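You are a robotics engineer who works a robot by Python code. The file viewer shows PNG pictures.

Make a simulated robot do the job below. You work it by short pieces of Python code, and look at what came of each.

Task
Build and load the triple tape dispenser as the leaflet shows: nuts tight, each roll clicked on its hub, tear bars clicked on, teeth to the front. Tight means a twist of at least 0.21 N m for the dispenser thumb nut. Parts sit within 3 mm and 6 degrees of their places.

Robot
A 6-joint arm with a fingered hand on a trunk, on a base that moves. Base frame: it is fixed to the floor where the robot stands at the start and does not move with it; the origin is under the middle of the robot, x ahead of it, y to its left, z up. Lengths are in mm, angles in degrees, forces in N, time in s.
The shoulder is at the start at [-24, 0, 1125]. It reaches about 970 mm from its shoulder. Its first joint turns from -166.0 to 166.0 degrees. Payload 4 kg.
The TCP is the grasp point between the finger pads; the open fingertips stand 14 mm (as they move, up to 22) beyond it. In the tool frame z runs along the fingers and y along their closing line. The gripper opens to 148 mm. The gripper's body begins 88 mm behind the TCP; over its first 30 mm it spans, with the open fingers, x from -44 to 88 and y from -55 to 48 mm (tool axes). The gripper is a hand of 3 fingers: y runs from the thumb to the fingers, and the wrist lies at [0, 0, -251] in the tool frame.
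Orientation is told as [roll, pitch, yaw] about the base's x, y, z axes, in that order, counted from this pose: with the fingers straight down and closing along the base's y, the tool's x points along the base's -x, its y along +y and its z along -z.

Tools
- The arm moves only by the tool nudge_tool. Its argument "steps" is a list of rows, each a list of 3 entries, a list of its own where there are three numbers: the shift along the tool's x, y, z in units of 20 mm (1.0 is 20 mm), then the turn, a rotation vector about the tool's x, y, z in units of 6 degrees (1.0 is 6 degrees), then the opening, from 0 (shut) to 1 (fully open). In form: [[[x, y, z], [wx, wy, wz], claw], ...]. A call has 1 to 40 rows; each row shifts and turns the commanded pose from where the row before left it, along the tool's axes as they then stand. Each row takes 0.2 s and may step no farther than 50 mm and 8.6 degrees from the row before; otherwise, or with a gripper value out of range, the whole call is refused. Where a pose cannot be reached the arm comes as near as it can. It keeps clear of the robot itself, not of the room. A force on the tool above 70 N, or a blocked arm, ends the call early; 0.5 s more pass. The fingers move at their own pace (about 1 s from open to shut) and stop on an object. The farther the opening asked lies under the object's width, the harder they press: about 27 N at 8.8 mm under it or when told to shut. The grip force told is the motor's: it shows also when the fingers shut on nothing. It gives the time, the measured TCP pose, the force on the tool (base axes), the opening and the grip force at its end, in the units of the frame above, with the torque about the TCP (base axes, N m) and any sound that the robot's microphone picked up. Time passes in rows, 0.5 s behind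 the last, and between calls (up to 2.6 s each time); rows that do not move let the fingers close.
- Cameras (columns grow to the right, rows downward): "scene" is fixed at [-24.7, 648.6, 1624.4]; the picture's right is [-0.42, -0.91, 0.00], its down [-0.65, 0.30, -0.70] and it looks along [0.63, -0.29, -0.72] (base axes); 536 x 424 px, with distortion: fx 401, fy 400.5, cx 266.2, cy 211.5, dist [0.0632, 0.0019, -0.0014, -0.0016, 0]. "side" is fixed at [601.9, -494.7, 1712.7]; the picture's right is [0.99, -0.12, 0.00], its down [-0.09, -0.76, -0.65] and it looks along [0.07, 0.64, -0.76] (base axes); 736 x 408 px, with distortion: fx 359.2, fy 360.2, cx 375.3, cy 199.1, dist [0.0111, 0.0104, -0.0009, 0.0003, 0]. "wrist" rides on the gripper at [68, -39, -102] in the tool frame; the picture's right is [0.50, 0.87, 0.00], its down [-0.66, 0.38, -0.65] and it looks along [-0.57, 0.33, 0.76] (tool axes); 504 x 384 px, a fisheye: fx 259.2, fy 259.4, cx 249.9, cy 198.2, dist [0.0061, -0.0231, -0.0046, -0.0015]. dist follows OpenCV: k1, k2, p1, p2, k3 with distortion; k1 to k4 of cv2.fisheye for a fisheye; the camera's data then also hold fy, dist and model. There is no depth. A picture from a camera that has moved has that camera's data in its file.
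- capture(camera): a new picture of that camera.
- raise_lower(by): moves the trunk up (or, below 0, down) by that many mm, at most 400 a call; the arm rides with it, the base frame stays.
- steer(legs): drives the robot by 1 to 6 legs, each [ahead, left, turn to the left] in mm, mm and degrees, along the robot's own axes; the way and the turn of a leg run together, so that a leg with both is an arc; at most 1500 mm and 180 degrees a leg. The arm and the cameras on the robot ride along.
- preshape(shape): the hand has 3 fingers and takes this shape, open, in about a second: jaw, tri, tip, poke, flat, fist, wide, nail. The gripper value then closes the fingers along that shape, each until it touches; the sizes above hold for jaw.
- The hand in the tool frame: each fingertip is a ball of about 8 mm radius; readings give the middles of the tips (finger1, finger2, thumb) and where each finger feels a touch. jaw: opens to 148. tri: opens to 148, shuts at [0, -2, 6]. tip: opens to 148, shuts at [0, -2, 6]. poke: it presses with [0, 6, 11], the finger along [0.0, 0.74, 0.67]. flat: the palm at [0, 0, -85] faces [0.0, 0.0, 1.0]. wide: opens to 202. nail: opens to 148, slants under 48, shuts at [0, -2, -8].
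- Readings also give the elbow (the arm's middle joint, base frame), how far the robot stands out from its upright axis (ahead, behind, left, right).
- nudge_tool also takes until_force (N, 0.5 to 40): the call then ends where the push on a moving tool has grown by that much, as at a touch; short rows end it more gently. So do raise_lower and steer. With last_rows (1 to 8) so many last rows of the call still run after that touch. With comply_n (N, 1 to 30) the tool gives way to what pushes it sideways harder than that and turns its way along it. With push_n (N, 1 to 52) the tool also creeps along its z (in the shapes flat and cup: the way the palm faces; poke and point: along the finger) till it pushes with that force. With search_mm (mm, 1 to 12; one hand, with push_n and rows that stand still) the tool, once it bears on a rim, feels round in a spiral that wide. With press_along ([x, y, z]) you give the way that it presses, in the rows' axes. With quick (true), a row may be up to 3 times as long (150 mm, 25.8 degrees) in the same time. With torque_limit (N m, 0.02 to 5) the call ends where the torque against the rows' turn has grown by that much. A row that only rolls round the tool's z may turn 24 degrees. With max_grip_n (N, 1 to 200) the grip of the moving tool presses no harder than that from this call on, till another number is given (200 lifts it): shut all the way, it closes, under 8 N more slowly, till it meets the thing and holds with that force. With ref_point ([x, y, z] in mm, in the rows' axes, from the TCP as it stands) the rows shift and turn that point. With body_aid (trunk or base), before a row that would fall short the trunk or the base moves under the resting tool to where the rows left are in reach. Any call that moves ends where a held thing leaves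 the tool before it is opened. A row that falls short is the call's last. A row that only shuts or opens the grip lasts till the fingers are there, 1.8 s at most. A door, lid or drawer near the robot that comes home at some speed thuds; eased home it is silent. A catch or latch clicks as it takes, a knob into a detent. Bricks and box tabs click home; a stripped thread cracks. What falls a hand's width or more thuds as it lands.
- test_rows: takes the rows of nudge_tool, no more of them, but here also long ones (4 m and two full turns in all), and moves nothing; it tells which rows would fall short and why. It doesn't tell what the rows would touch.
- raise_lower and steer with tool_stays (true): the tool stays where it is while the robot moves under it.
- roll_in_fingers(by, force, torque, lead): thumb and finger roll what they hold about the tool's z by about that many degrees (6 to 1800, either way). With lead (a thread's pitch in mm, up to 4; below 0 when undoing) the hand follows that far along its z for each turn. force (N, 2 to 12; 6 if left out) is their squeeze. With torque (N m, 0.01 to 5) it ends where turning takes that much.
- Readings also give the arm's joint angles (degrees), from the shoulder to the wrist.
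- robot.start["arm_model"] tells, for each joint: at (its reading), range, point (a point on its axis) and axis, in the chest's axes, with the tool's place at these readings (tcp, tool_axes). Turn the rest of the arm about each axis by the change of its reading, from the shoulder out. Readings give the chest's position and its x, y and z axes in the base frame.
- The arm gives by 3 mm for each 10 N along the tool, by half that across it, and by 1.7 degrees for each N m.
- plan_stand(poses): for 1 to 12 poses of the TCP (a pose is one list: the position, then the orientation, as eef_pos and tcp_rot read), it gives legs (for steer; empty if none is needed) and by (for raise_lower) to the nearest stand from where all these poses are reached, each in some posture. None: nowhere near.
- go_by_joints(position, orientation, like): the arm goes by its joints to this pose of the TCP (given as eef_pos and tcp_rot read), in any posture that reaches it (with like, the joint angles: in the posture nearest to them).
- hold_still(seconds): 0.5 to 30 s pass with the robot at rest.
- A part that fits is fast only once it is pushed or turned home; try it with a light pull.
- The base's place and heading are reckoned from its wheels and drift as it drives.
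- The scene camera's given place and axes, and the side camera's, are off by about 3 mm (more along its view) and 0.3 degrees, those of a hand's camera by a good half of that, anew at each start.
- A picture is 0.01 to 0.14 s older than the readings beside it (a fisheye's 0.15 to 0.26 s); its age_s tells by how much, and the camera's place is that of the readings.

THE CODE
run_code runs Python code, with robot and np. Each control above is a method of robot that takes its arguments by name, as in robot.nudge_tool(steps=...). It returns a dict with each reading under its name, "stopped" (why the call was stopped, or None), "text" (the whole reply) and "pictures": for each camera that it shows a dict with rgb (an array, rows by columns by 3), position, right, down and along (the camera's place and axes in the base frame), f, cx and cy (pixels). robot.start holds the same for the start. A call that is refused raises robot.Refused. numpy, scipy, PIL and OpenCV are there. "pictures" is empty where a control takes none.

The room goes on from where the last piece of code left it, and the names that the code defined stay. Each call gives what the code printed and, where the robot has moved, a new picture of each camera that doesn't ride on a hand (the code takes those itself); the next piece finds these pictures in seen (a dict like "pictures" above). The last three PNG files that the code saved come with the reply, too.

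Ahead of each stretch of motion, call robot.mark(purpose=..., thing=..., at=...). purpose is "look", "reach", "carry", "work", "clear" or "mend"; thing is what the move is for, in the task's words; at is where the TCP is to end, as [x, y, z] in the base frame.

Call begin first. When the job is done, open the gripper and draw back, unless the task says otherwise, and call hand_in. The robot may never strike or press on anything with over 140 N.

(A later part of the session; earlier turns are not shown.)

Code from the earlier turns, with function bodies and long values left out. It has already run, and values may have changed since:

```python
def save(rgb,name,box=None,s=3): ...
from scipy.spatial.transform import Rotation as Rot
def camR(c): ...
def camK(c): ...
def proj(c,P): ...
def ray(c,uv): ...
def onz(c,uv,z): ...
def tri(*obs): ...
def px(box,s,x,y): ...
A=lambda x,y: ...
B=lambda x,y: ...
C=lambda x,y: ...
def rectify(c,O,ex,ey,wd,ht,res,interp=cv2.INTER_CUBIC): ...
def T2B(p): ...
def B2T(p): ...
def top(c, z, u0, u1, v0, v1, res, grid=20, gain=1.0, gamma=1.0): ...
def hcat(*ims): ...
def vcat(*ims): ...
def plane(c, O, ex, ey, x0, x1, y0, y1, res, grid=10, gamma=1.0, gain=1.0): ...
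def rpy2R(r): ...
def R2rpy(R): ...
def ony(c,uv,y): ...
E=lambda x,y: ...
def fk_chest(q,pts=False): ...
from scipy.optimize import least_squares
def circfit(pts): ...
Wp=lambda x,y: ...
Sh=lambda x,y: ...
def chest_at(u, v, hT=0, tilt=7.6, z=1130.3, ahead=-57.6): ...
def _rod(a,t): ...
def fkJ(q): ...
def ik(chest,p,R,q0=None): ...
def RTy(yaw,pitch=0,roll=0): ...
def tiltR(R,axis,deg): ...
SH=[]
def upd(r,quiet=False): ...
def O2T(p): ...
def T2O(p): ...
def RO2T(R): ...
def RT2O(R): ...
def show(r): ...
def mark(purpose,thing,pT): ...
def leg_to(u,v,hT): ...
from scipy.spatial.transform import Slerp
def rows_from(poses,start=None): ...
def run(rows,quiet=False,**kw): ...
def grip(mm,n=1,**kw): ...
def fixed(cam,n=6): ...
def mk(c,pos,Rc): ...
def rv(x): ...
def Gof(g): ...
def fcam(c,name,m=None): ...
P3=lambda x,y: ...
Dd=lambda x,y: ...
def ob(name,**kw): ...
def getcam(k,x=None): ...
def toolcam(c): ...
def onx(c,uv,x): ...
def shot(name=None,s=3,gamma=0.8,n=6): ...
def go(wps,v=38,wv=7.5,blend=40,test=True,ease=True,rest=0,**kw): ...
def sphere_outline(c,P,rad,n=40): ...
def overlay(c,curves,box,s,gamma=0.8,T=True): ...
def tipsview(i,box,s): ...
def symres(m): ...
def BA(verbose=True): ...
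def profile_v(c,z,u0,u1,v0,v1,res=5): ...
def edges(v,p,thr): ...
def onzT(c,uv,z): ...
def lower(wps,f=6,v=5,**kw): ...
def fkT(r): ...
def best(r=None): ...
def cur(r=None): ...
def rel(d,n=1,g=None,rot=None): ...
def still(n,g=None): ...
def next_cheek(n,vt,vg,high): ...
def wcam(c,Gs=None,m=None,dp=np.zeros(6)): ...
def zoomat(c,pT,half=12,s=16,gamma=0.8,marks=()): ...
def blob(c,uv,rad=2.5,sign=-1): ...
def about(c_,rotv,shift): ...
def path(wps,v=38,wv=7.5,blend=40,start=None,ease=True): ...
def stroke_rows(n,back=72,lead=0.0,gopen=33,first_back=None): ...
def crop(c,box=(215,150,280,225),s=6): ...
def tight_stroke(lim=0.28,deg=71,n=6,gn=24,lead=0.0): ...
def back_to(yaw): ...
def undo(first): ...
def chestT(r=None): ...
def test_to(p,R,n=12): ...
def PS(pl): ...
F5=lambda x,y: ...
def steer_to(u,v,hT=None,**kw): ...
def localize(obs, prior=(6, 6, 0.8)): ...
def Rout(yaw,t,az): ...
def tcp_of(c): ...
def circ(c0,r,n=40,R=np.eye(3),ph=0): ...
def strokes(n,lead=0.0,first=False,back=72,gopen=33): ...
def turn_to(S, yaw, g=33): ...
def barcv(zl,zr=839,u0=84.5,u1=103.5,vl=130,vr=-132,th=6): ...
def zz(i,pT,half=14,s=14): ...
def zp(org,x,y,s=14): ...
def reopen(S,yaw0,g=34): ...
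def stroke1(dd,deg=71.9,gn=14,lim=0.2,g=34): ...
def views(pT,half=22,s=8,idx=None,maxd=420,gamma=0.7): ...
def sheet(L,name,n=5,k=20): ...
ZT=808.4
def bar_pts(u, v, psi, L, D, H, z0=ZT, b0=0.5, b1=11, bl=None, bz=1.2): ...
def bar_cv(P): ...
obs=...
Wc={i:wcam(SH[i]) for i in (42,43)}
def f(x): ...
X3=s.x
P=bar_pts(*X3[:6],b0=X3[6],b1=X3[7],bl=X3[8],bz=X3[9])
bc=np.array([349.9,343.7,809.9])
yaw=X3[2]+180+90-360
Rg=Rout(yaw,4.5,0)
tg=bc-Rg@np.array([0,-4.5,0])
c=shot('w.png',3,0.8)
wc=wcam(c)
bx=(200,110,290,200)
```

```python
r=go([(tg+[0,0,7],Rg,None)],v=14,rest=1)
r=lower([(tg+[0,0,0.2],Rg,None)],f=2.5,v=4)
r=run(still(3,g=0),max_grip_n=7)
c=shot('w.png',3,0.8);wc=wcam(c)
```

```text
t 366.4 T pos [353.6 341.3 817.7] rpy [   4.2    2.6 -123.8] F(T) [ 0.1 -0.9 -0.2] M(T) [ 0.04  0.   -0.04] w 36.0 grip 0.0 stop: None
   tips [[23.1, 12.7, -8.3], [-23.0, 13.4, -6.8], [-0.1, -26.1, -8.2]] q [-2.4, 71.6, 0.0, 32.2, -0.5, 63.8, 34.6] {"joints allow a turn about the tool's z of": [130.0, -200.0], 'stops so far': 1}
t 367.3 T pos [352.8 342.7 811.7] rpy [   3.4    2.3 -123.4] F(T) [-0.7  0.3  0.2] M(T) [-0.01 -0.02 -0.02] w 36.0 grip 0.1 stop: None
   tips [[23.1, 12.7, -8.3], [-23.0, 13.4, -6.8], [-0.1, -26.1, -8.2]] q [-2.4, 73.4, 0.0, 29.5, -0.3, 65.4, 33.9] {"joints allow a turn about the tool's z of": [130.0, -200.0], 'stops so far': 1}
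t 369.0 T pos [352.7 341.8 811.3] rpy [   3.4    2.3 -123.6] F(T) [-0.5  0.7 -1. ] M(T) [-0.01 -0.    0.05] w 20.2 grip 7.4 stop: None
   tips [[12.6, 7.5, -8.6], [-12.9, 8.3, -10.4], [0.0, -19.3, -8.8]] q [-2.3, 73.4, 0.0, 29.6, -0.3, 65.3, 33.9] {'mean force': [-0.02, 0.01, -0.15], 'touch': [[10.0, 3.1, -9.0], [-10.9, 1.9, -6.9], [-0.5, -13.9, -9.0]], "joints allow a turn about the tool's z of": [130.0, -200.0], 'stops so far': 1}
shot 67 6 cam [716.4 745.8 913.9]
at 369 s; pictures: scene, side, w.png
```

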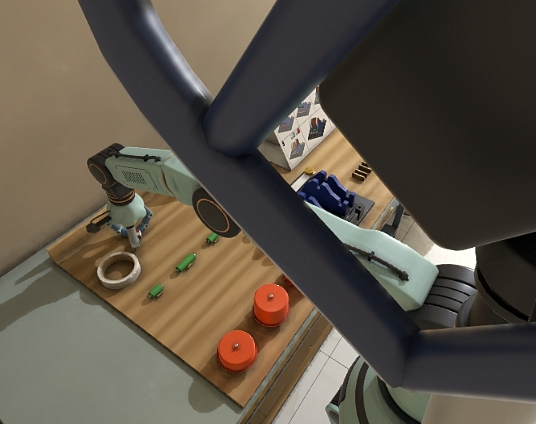

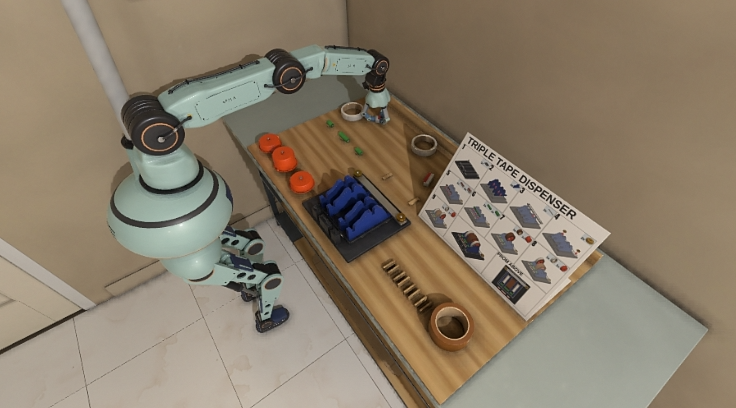

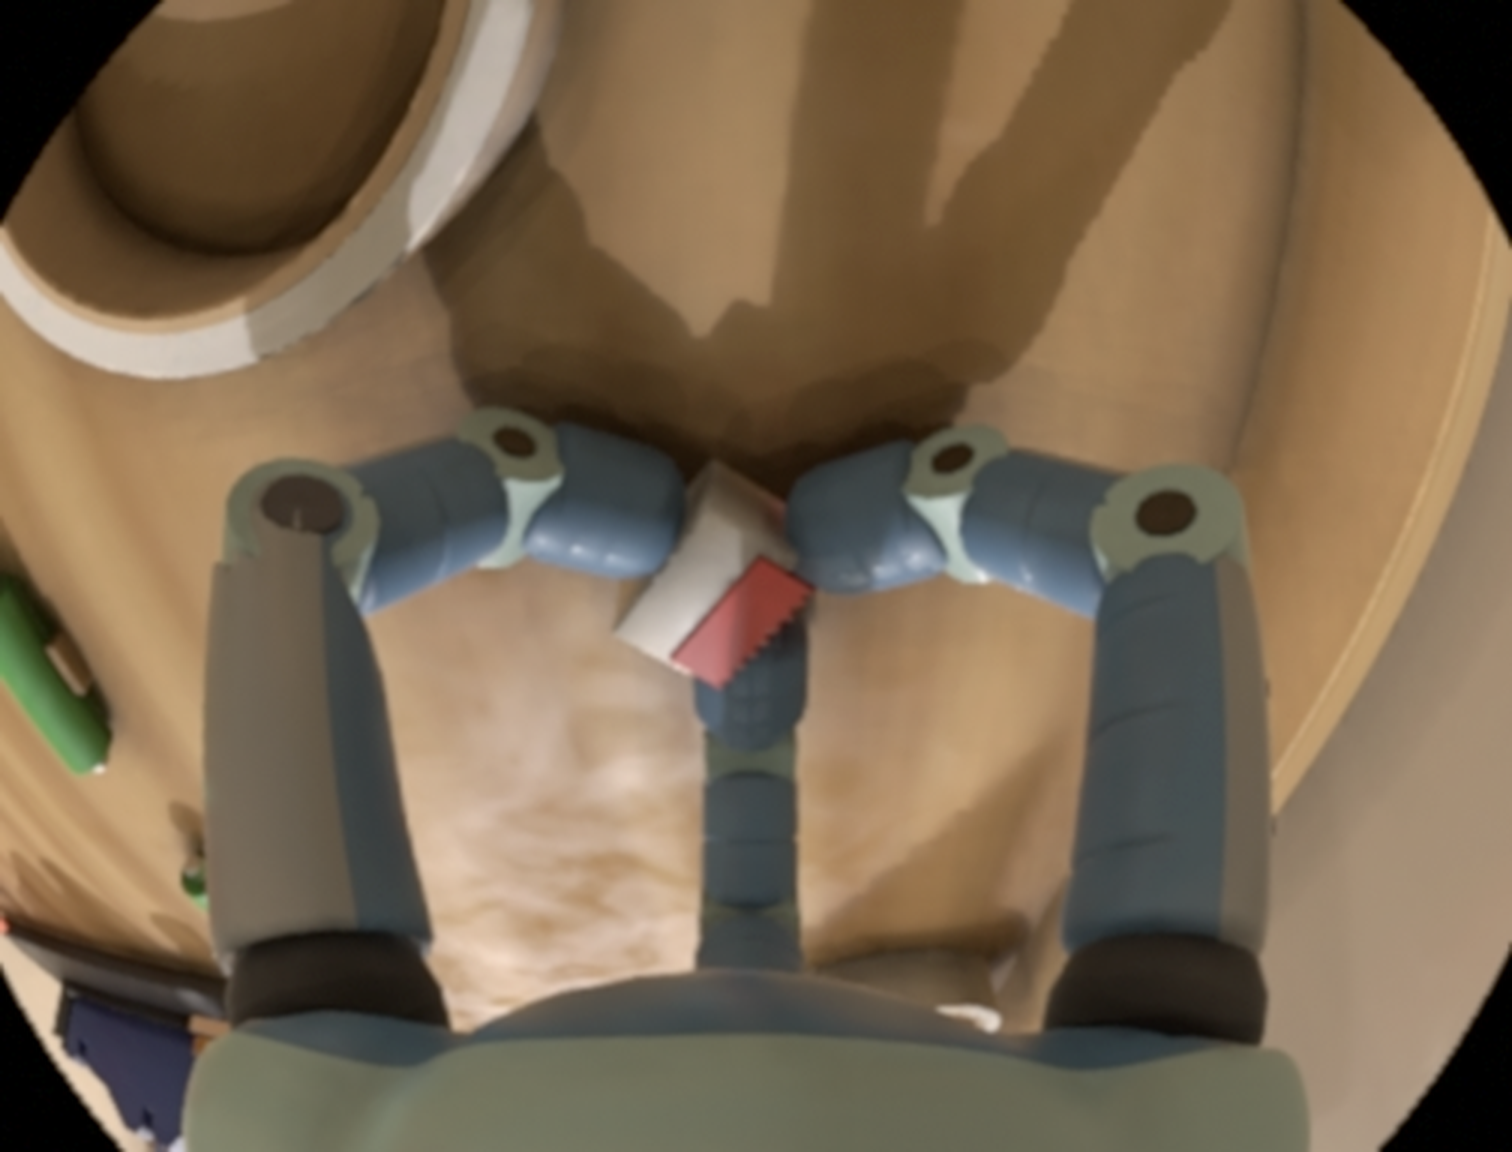

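```python
bx=(195,145,285,235)
hcat(overlay(wc,[],bx,9,0.7),overlay(wc,bar_cv(P),bx,9,0.7)).save('z2.png');print(tcp_of(c)[0])
```

```text
[352.92 341.84 811.44]
at 369 s; pictures: z2.png
```

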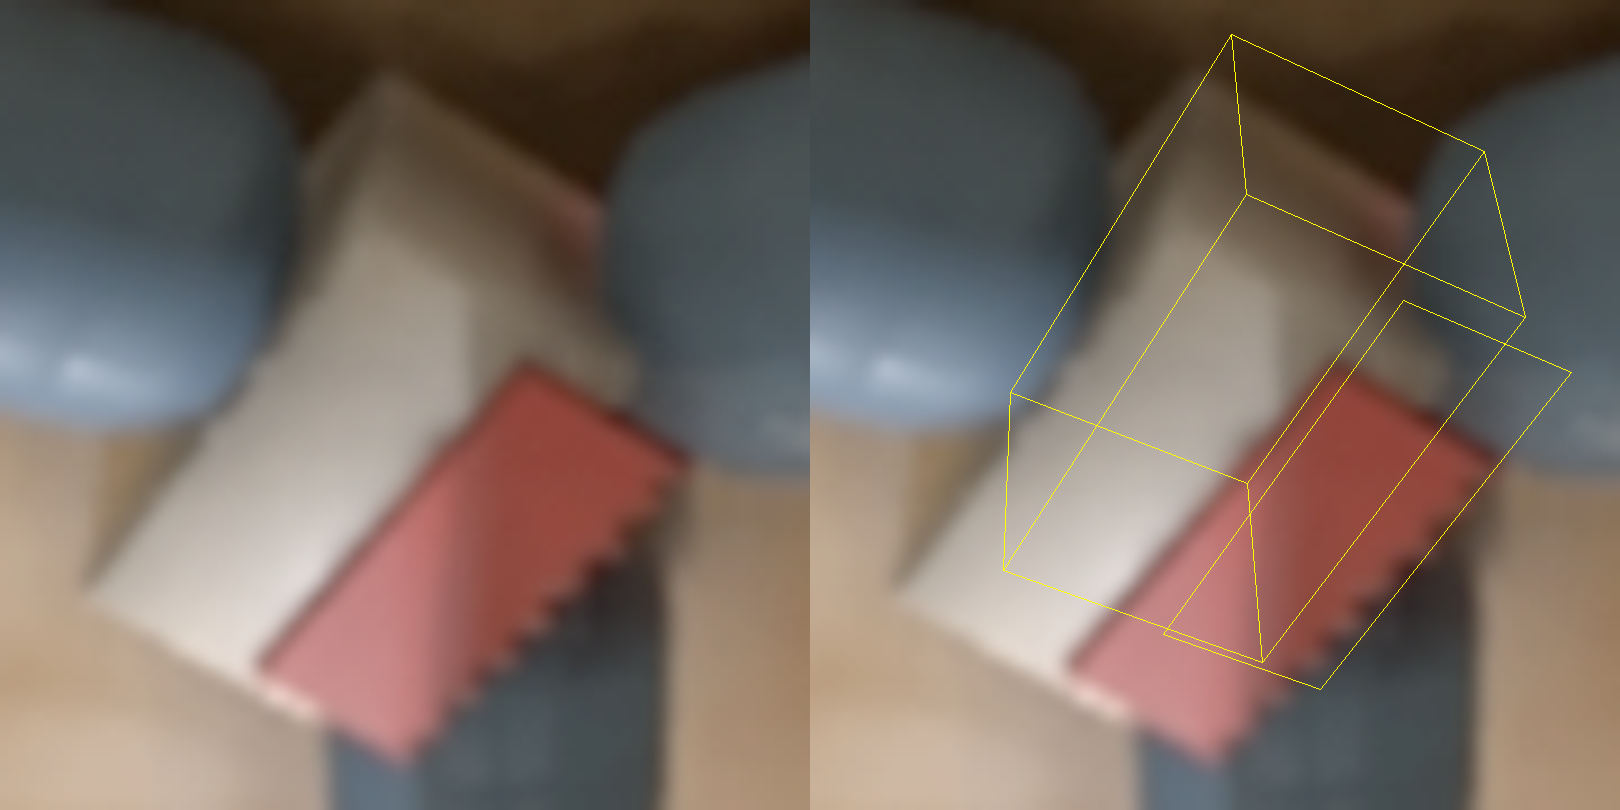

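```python
b66=(200,110,290,200);b67=(195,145,285,235)
o66=[('BL1',290,222),('BR1',122,596),('BL0',298,120),('FL0',525,215),('bBL',440,325),('bFL',590,396),('bFR',380,690),('bBR',245,620)]
o67=[('BL0',388,68),('BL1',358,215),('BR1',84,596),('FL1',638,372),('bBL',530,362),('bFL',693,458),('bFR',402,772),('bBR',255,668)]
def bar_local(dims): 
    L,D,H,b0,b1,bl,bz=dims;return bar_pts(0,0,0,L,D,H,0,b0,b1,bl,bz)
def place(Pl,pos,Rm): return {k:np.array(pos)+Rm@v for k,v in Pl.items()}
W66,W67=wcam(SH[66]),wcam(SH[67])
def f(x):
    Pl=bar_local(x[3:10]);Pa=place(Pl,[x[0],x[1],ZT],rv(np.array([0,0,x[2]])));Pb=place(Pl,x[10:13],rv(np.r_[x[13:15],0])@rv(np.array([0,0,x[15]])))
    sh=np.r_[x[16:18],0]
    return np.r_[np.concatenate([proj(Wc[i],T2B(Pa[k]+sh))-uv for i,k,uv in obs]),np.concatenate([proj(W66,T2B(Pa[k]))-px(b66,9,a,b) for k,a,b in o66]),np.concatenate([proj(W67,T2B(Pb[k]))-px(b67,9,a,b) for k,a,b in o67]),x[16:18]*0.5,(x[9]-1.3)]
s=least_squares(f,[350,343.7,-33.6,26.6,15.7,15.1,1.1,10.9,24.7,1.5,349,344,809,0,0,-33,0,0]);print(s.x.round(1),s.fun.round(1))
DS=s.x[3:10].copy();x=s.x
Pb=place(bar_local(DS),x[10:13],rv(np.r_[x[13:15],0])@rv(np.array([0,0,x[15]])))
hcat(overlay(W66,bar_cv(place(bar_local(DS),[x[0],x[1],ZT],rv(np.array([0,0,x[2]])))),b66,9,0.7),overlay(W67,bar_cv(Pb),b67,9,0.7)).save('z2.png')
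```

```text
[349.5 344.1 -33.   27.1  15.5  15.    1.7  11.4  24.5   1.4 346.7 344.3 813.5  -4.8  -5.9 -37.9   0.3  -0.6] [ 0.9  1.6 -0.9 -1.1  0.1  0.9  0.5  0.1  1.9  0.2 -0.5  1.3  0.4 -0.5 -0.3  0.4 -0.5 -0.7 -0.2 -0.  -0.1 -0.8 -0.5 -0.5 -0.5 -1.3  1.6  0.6 -2.1 -1.5  0.1
 -0.1 -1.   0.5  0.2 -0.1 -0.3 -0.6  0.8 -0.3  0.5  1.5  0.2 -0.1  0.7  0.  -0.2 -0.1  0.6  1.1 -1.1 -0.8 -0.4 -0.3  0.7 -1.1 -0.6  1.3  0.1 -0.3  0.1]
at 369 s; pictures: z2.png
```

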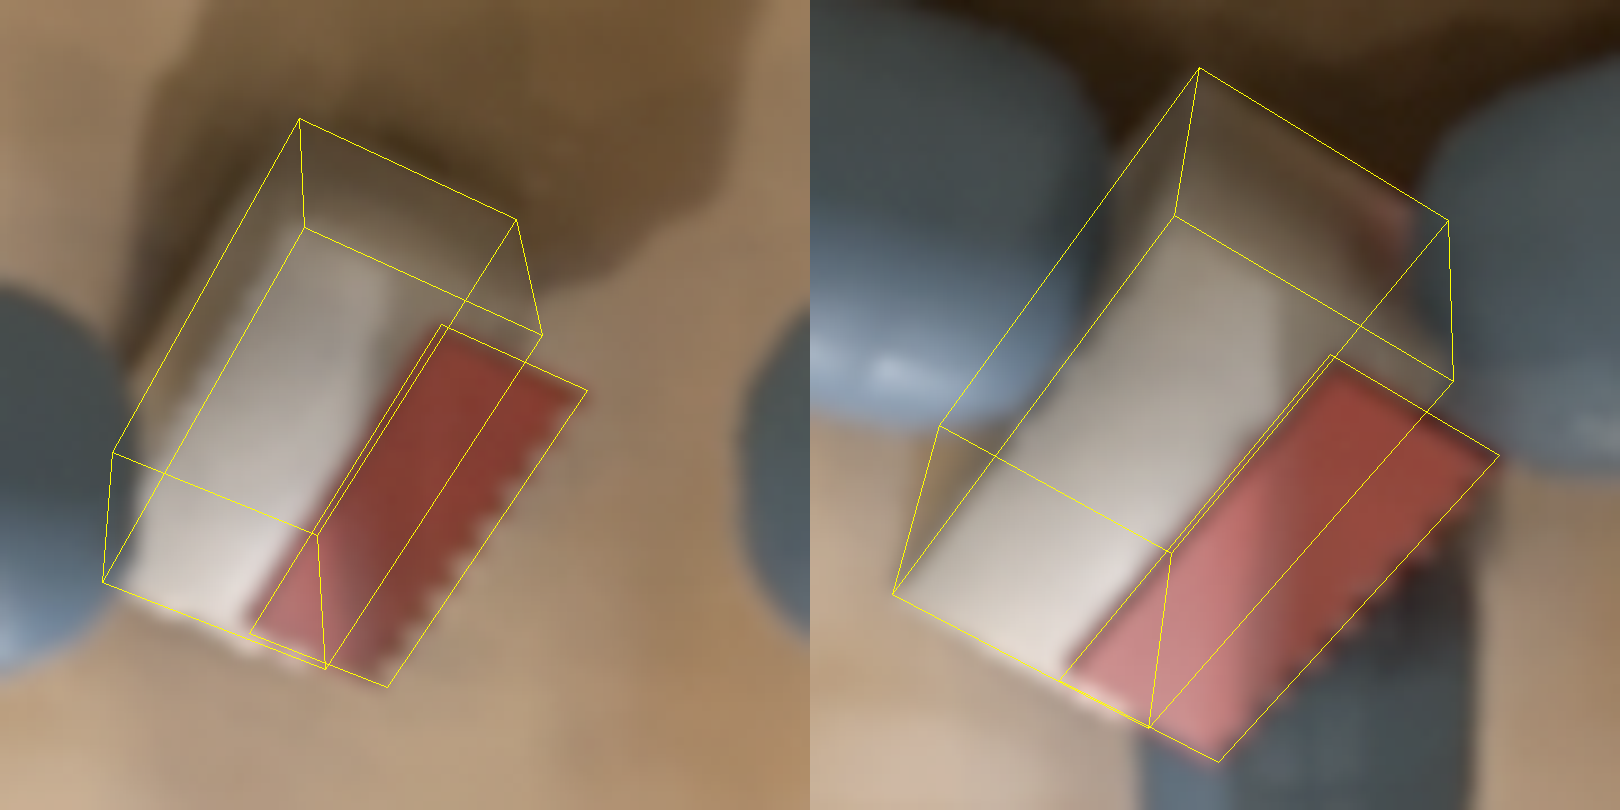

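```python
def held(c,pos,Rm):
    p,R=tcp_of(c);return R.T@(np.array(pos)-p),R.T@Rm
def hand_for(H,pos,Rm):
    R=Rm@H[1].T;return np.array(pos,float)-R@H[0],R
HB=held(SH[67],x[10:13],rv(np.r_[x[13:15],0])@rv(np.array([0,0,x[15]])));print(HB[0])
RF=rv(np.array([0,0,179.7]))
ph,Rh=hand_for(HB,[-100,54,888],RF);print(ph,R2rpy(Rh))
p,R=cur()
mark('carry','short tear bar to the left post',ph-[0,0,32])
Rm1=Slerp([0,1],Rot.from_matrix([R,Rh]))([0.08,0.9]).as_matrix()
print([R2rpy(q).round(0) for q in Rm1])
r=go([(p+[-3,0,35],R,None),([300,310,895],Rm1[0],None),([-70,75,935],Rm1[1],None),(ph+[0,0,22],Rh,None),(ph,Rh,None)],v=34,blend=25,rest=3)
c=shot('w.png',3,0.7);wc=wcam(c)
```

```text
[-1.31 -6.44 -2.53]
[-106.12   52.13  885.07] [-4.27  3.06 93.78]
[array([   3.,    3., -135.]), array([ -4.,   4., 108.])]
t 374.3 T pos [-106.5   51.7  886. ] rpy [-4.4  2.9 93.7] F(T) [-0.6 -0.2  1. ] M(T) [-0.03  0.03 -0.03] w 20.4 grip 4.3 stop: None
   tips [[12.6, 7.5, -8.6], [-14.7, 7.4, -8.9], [0.0, -19.3, -8.8]] q [45.8, 22.0, 0.0, 130.4, 22.3, 18.4, 108.0] {'mean force': [0.23, -0.17, -0.19], 'touch': [[8.7, 4.6, -8.5], [-12.5, 1.6, -7.3], [-1.0, -15.0, -7.3]], "joints allow a turn about the tool's z of": [60.0, -280.0], 'stops so far': 1}
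shot 68 6 cam [563.5 164.5 993.2]
at 374 s; pictures: scene, side, w.png
```

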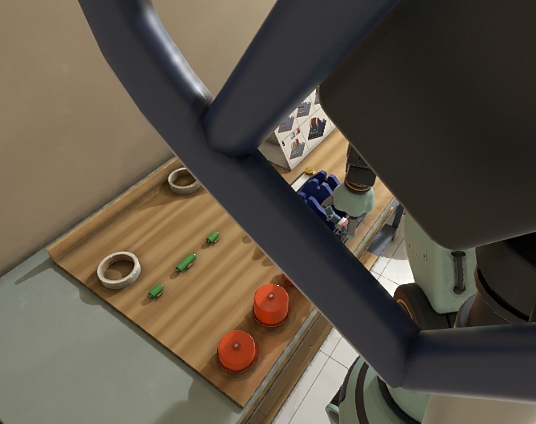

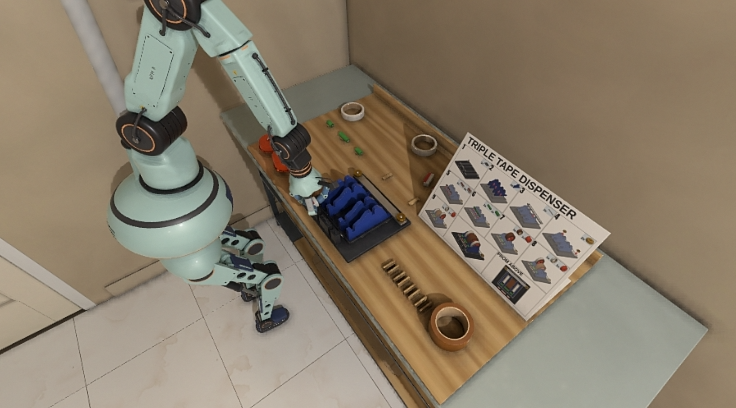

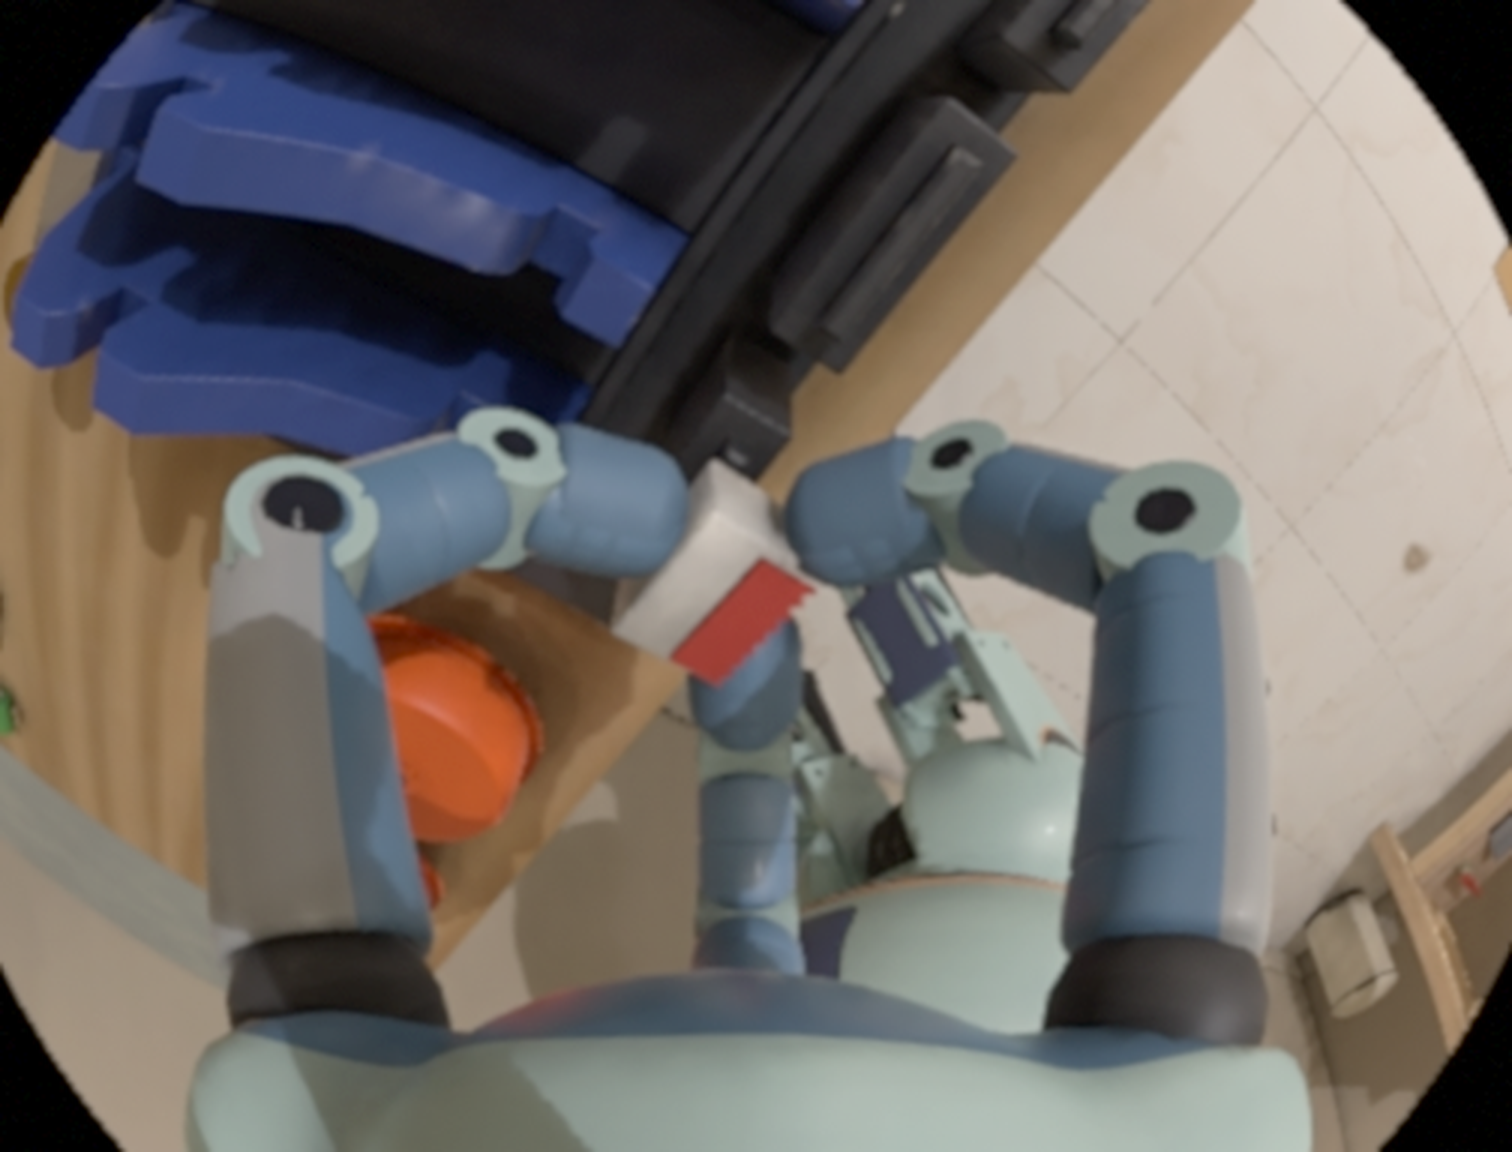

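```python
def bright(c,box,s,lo=15,hi=130):
    a=np.clip((np.asarray(c['rgb']).astype(float)-lo)/(hi-lo),0,1)*255;c2=dict(c);c2['rgb']=a.astype(np.uint8);return c2
bxp=(215,0,395,180)
overlay(bright(wc,0,0),[],bxp,7,0.9).save('z2.png')
w18=wcam(SH[18]);overlay(bright(w18,0,0),[],(370,0,504,134),8,0.9).save('z3.png')
```

```text
at 374 s; pictures: z2.png, z3.png
```

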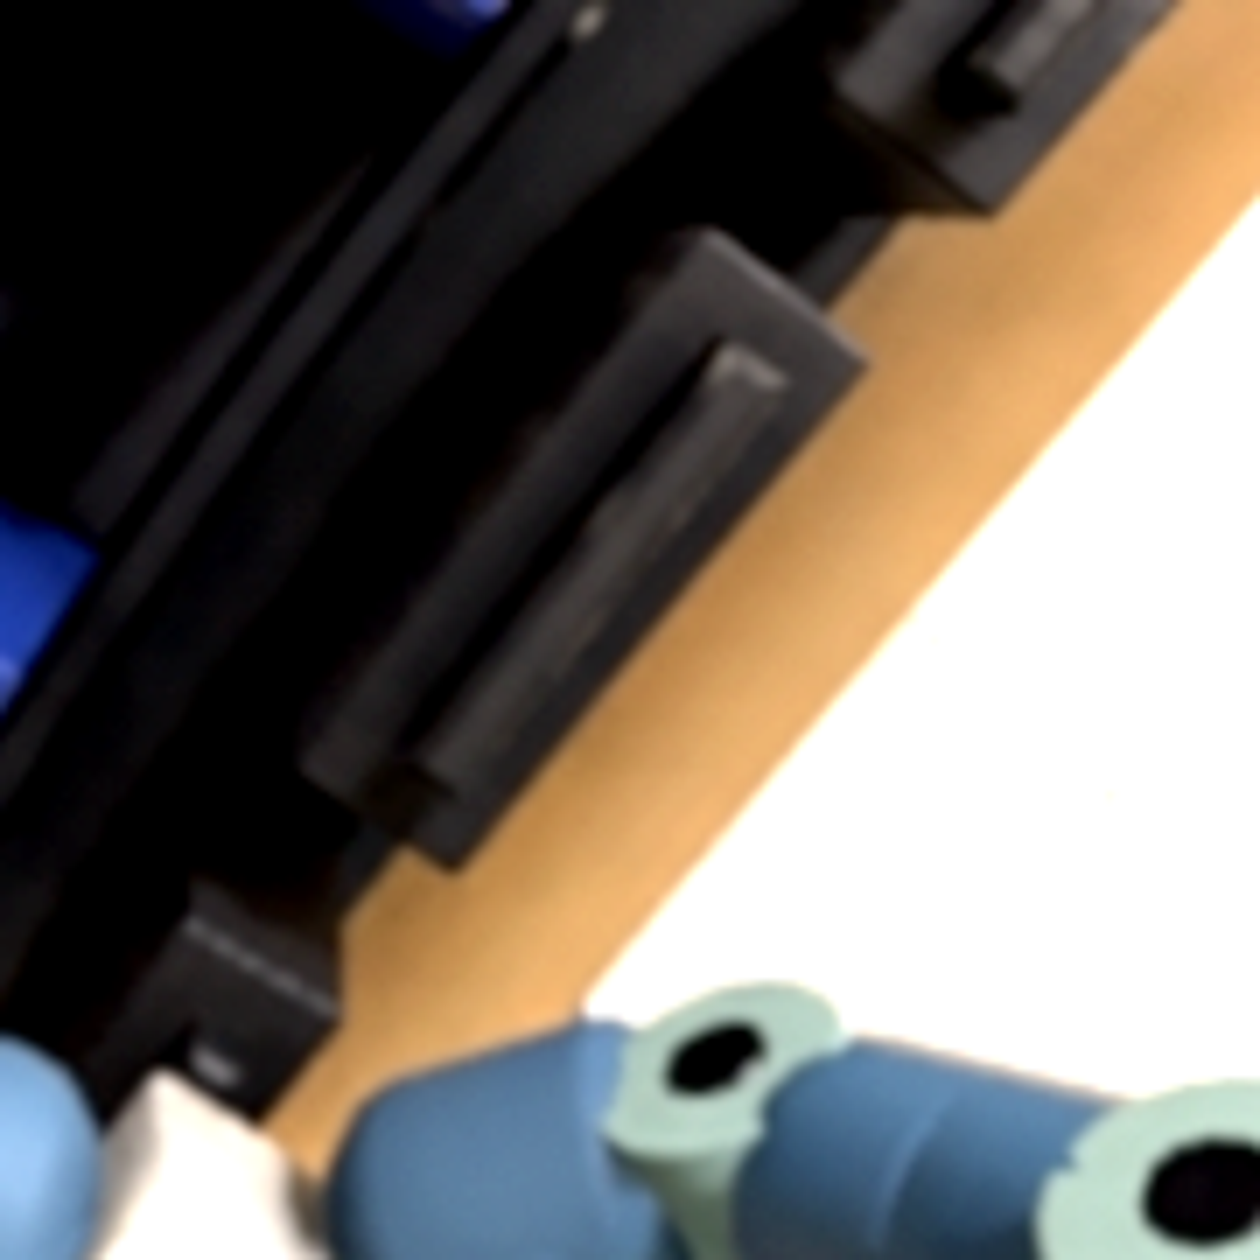

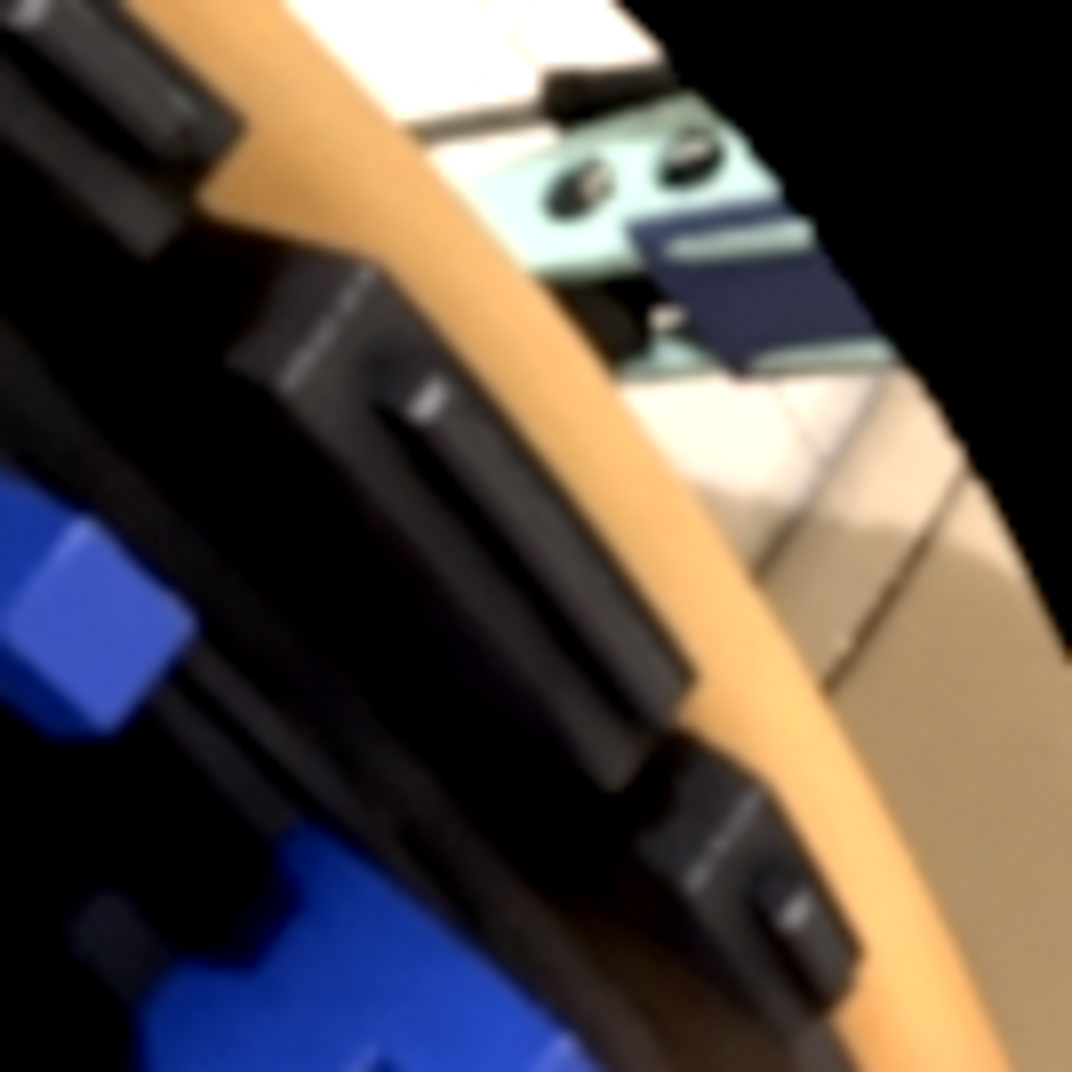

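```python
def post_pts(x):
    u0,v0,hd,zt,D,Ls,t,h,e=x[:9];Rm=rv(np.array([0,0,hd]));P={}
    for n,vc,L in (('l',54,Ls),('m',0,Ls+24),('r',-54,Ls)):
        for a,na in ((1,'B'),(-1,'F')):
            for b,nb in ((1,'L'),(-1,'R')):
                P[n+na+nb]=np.array([u0,v0,zt])+Rm@np.array([a*D/2,vc+b*L/2,0]);P[n+'t'+na+nb]=np.array([u0,v0,zt])+Rm@np.array([a*t/2,vc+b*(L/2-e),h])
    return P
def post_cv(P): return [[P[n+t+k] for k in ('BL','BR','FR','FL','BL')] for n in 'lmr' for t in ('','t')]
p68=[('mBR',703,226),('mFR',870,362),('mFL',457,876),('mBL',300,765),('rBL',832,82),('rFL',993,214),('lBR',188,920),('lFR',340,1018),('mtBR',732,343),('mtFR',788,382),('mtBL',415,763),('mtFL',460,795),('rtBL',975,60),('rtFL',1017,90),('ltBR',192,1052),('ltFR',236,1082)]
p18=[('mBR',280,388),('mFR',378,262),('mBL',612,790),('lBR',688,888),('lFR',765,790),('rBL',148,260),('rFL',246,128),('mtBR',412,420),('mtFR',447,380),('ltBR',783,925),('ltFR',810,895)]
W68=wcam(SH[68]);b18=(370,0,504,134)
def f(x):
    P=post_pts(x)
    return np.r_[np.concatenate([proj(W68,T2B(P[k]))-px(bxp,7,a,b) for k,a,b in p68]),np.concatenate([proj(w18,T2B(P[k]+x[9:12]))-px(b18,8,a,b) for k,a,b in p18]),x[9:12]*0.2]
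s=least_squares(f,[-100,0,0,850,16,27,6,6,5,0,0,0]);print(s.x.round(1),s.fun.round(1));XP=s.x.copy();PP=post_pts(XP)
overlay(bright(wc,0,0),post_cv(PP),bxp,6,0.9).save('z2.png')
hcat(overlay(wc,[],b67,9,0.9),overlay(wc,bar_cv(place(bar_local(DS),tcp_of(c)[0]+tcp_of(c)[1]@HB[0],tcp_of(c)[1]@HB[1])),b67,9,0.9)).save('z3.png')
```

```text
[-99.8  -0.3   0.1 862.3  14.8  26.8   4.2   6.7   6.6  -1.8   0.4  -1.6] [ 0.9  0.2  0.1 -0.8 -0.  -0.6 -0.5  0.2  0.2 -0.6 -0.1 -0.4 -0.2 -0.   0.4 -0.   0.4  0.5 -0.8  0.3 -0.7 -0.2 -0.4 -0.1 -0.2 -0.1  0.5  1.3  0.1  0.2  0.3
 -0.1 -0.   0.5 -0.1  0.2  0.4 -0.2 -0.1  0.2  0.5 -1.  -0.3 -0.1 -0.  -0.2  0.4  0.1 -0.6  0.5  0.4  0.  -0.1 -0.  -0.4  0.1 -0.3]
at 374 s; pictures: z2.png, z3.png
```

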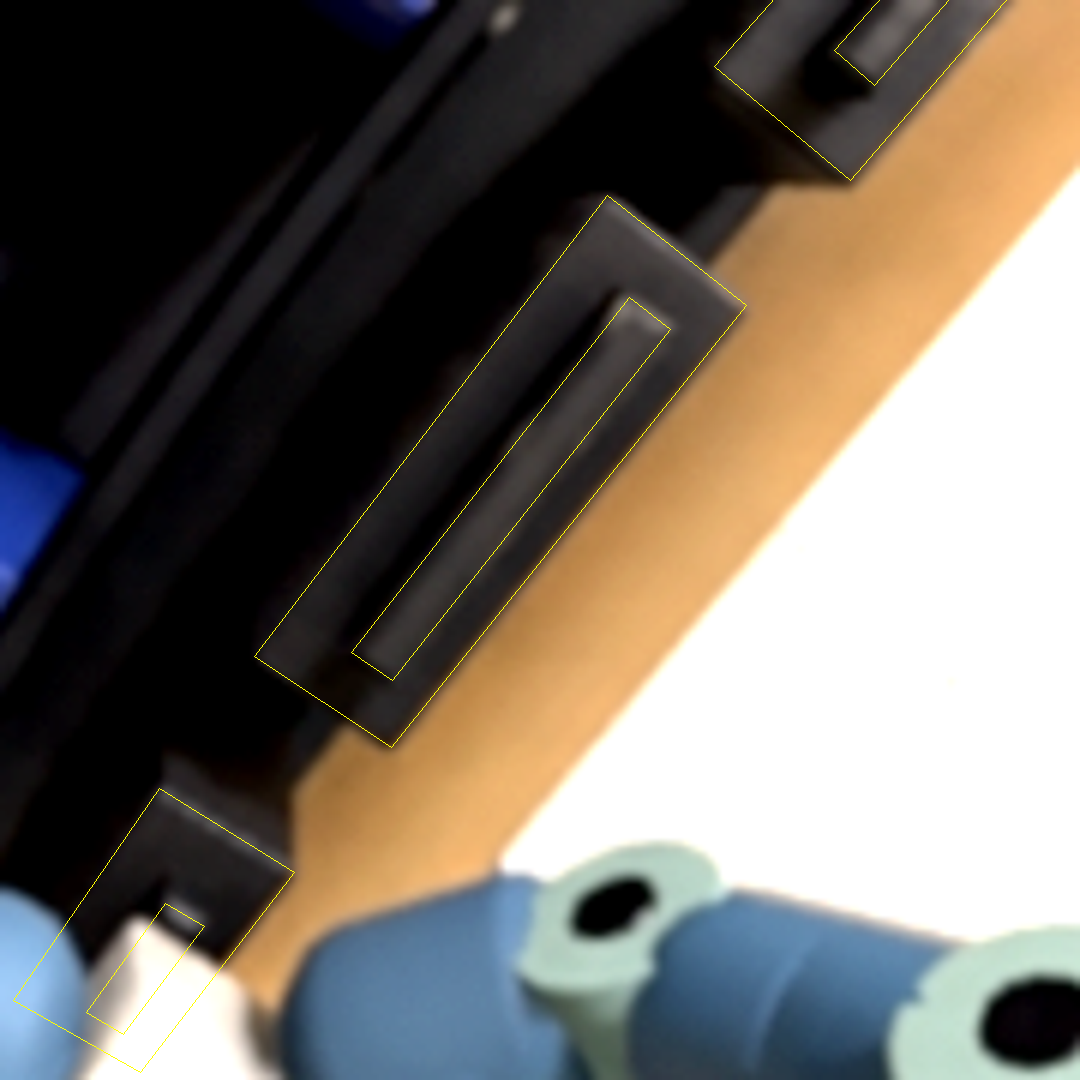

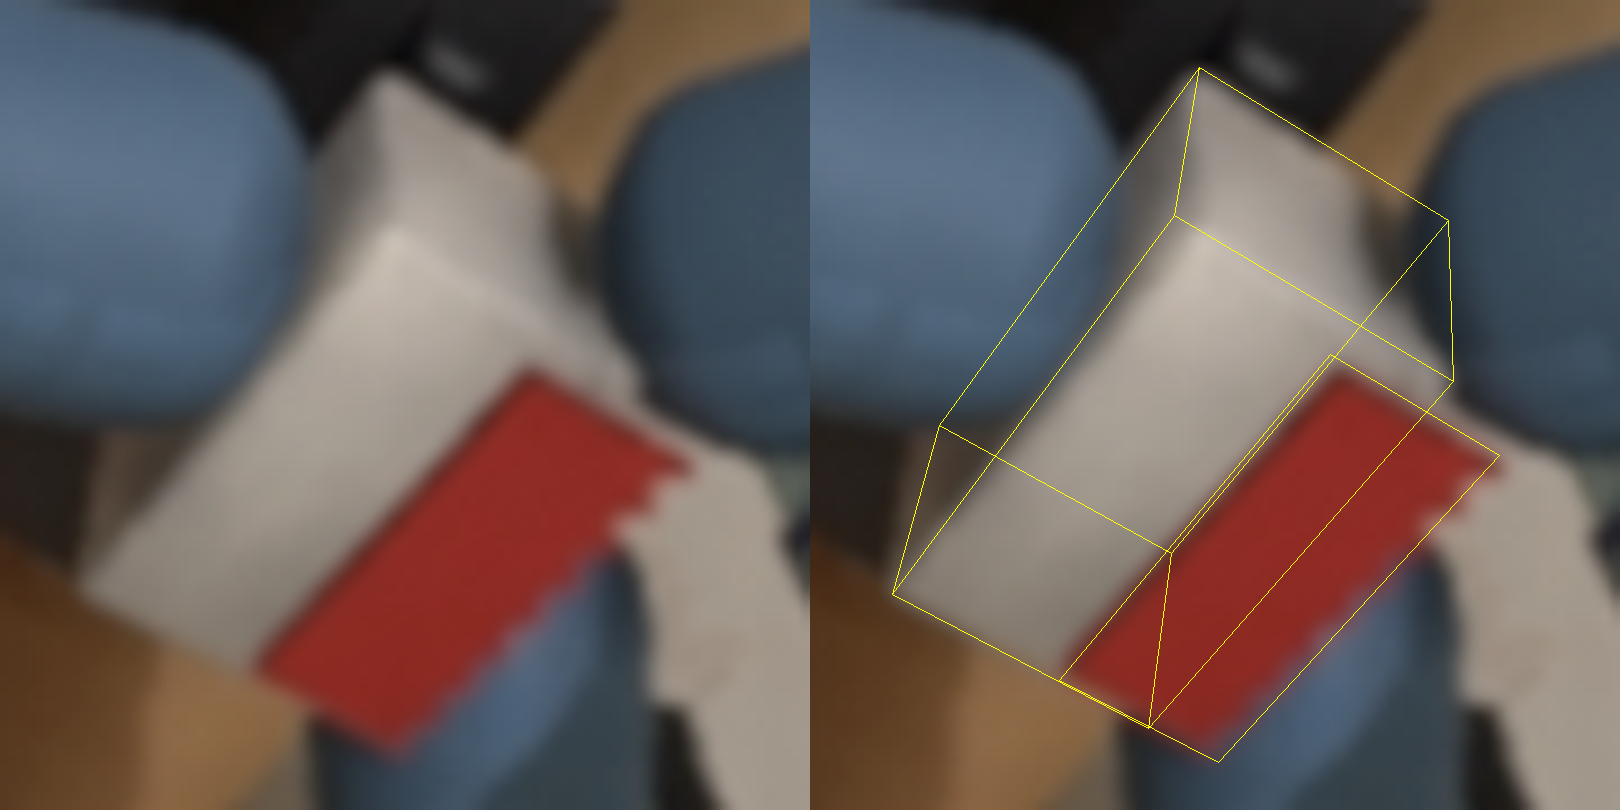

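```python
o68=[('BL0',388,66),('BL1',392,235),('BR1',76,590),('FL1',645,380),('bBL',535,368),('bFL',697,468),('bFR',393,765),('bBR',255,670)]
l68=[('BL0','FL0',525,152),('BL0','BR0',312,163),('BL1','FL1',540,318),('BL1','BR1',230,415),('BR1','FR1',170,640)]
def linres(c,A,B,uv):
    a,b=proj(c,A),proj(c,B);ts=np.linspace(-0.1,1.1,25);Q=proj(c,A[None]+(B-A)[None]*ts[:,None]);i=np.argmin(np.linalg.norm(Q-uv,axis=1));j=min(max(i,1),23);d=Q[j+1]-Q[j-1];d/=np.linalg.norm(d);e=uv-Q[i];return d[0]*e[1]-d[1]*e[0]
tc68=toolcam(SH[68]);R0t=np.array([[0,-1,0],[1,0,0],[0,0,-1.]]);R0t=np.array([[0,1,0],[1,0,0],[0,0,-1.]])
print(np.linalg.det(R0t),HB[1].round(2))
o66=[('BL1',290,222),('BR1',118,592),('BL0',298,120),('FL0',525,215),('bBL',440,325),('bFL',590,396),('bFR',380,690),('bBR',245,620)]
def f(x):
    Pl=bar_local(x[3:10]);Pa=place(Pl,[x[0],x[1],ZT],rv(np.array([0,0,x[2]])));Rb=rv(x[13:16])@R0t;Pb=place(Pl,x[10:13],Rb)
    sh=np.r_[x[16:18],0];cm=x[10:13]+Rb@np.array([0,0,7.])
    return np.r_[np.concatenate([proj(Wc[i],T2B(Pa[k]+sh))-uv for i,k,uv in obs])*0.6,np.concatenate([proj(W66,T2B(Pa[k]))-px(b66,9,a,b) for k,a,b in o66])*0.6,np.concatenate([proj(tc68,Pb[k])-px(b67,9,a,b) for k,a,b in o68]),
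      [linres(tc68,Pb[a],Pb[b],px(b67,9,xx,yy)) for a,b,xx,yy in l68],x[16:18]*0.5,(x[9]-1.3),(x[3]-26.8)*2,(x[4]-15)*2,(cm[0]+0.7)*0.5,(cm[1]+6)*0.5]
s=least_squares(f,[350,343.7,-33.6,26.6,15.7,15.1,1.1,10.9,24.7,1.5,-1,-6,-2,0,0,0,0,0]);print(s.x.round(1),s.fun.round(1))
x=s.x;DS=x[3:10].copy();HB=(x[10:13].copy(),rv(x[13:16])@R0t)
J=s.jac;print('sd',np.sqrt(np.diag(np.linalg.inv(J.T@J))).round(1)*0.6)
p,R=tcp_of(c);Rb=R@HB[1];print('bar in T',p+R@HB[0],Rb[:,2].round(3),np.degrees(np.arctan2(Rb[1,0],Rb[0,0])))
overlay(wc,bar_cv(place(bar_local(DS),p+R@HB[0],Rb)),b67,9,0.9).save('z3.png')
```

```text
1.0 [[-0.07  1.    0.05]
 [ 0.99  0.07 -0.07]
 [-0.08  0.05 -1.  ]]
[349.4 344.3 -33.3  26.9  15.1  15.2   1.8  11.5  24.2   1.5  -1.6  -7.4  -2.    0.2  -3.2   7.8   0.3  -0.5] [ 0.7  1.  -0.4 -0.8  0.   0.6  0.3  0.2  1.2  0.2 -0.2  0.8  0.1 -0.5 -0.1  0.3 -0.2 -0.5 -0.2 -0.3 -0.2 -0.6 -0.4 -0.1 -0.3 -0.6  1.1  0.4 -1.  -0.8  0.1
 -0.1 -0.9  0.2  0.1  0.1 -0.2 -0.2  0.5 -0.2  0.3  0.8  0.3  0.1 -0.2 -0.8  0.4  0.3  0.3  0.9  0.1 -0.1 -0.1 -0.4  0.6 -1.1 -1.1  0.7 -0.2 -0.1 -0.3  0.
  0.   0.1 -0.2  0.2  0.2  0.2 -0.2 -0.7]
sd [0.24 0.3  0.6  0.24 0.18 0.42 0.24 0.24 0.3  0.3  0.6  0.36 0.84 0.96 0.9  0.6  0.3  0.36]
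bar in T [-99.26  53.95 888.29] [-0.08 -0.01  1.  ] 176.04378747926248
at 374 s; pictures: z3.png
```

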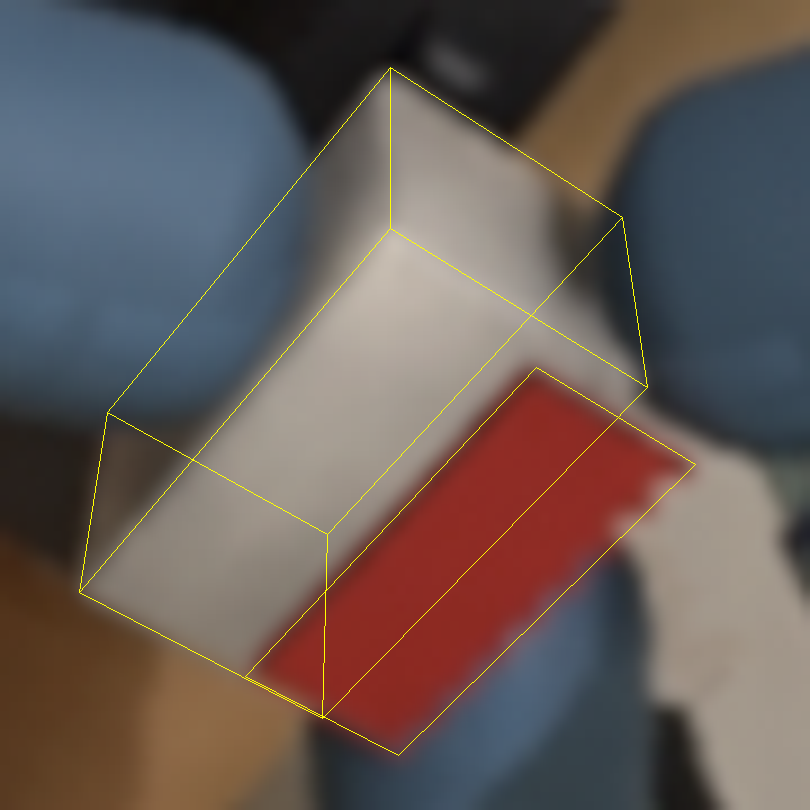

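```python
RF=rv(np.array([0,0,180.0]))
ph,Rh=hand_for(HB,[-99.8,53.7,872.5],RF);print(ph,R2rpy(Rh))
r=go([(ph,Rh,None)],v=6,wv=2.5,rest=3)
c=shot('w.png',3,0.7);wc=wcam(c)
p,R=tcp_of(c);Rb=R@HB[1];print('bar in T',p+R@HB[0],Rb[:,2].round(3),np.degrees(np.arctan2(Rb[1,0],Rb[0,0])))
overlay(bright(wc,0,0,10,190),post_cv(PP)+bar_cv(place(bar_local(DS),p+R@HB[0],Rb)),(195,20,405,235),5,0.8).save('z2.png')
```

```text
[-106.91   51.05  870.63] [ 0.45  3.19 97.77]
t 375.8 T pos [-105.    50.3  870.1] rpy [ 0.6  3.4 97.9] F(T) [ 0.4 -1.1  0.6] M(T) [-0.02 -0.02 -0.03] w 20.5 grip 4.9 stop: None
   tips [[12.6, 7.5, -8.6], [-14.7, 7.4, -8.9], [0.0, -19.3, -8.8]] q [43.1, 25.2, 0.0, 127.8, 8.1, 19.2, 119.7] {'mean force': [0.59, -0.5, 1.02], 'touch': [[9.3, 4.5, -8.9], [-12.4, 1.9, -8.6], [-0.9, -13.6, -8.1]], "joints allow a turn about the tool's z of": [50.0, -290.0], 'stops so far': 1}
shot 69 6 cam [573.  173.5 974.9]
bar in T [-98.26  53.06 871.82] [0. 0. 1.] -179.8552038695668
at 376 s; pictures: scene, side, w.png, z2.png
```

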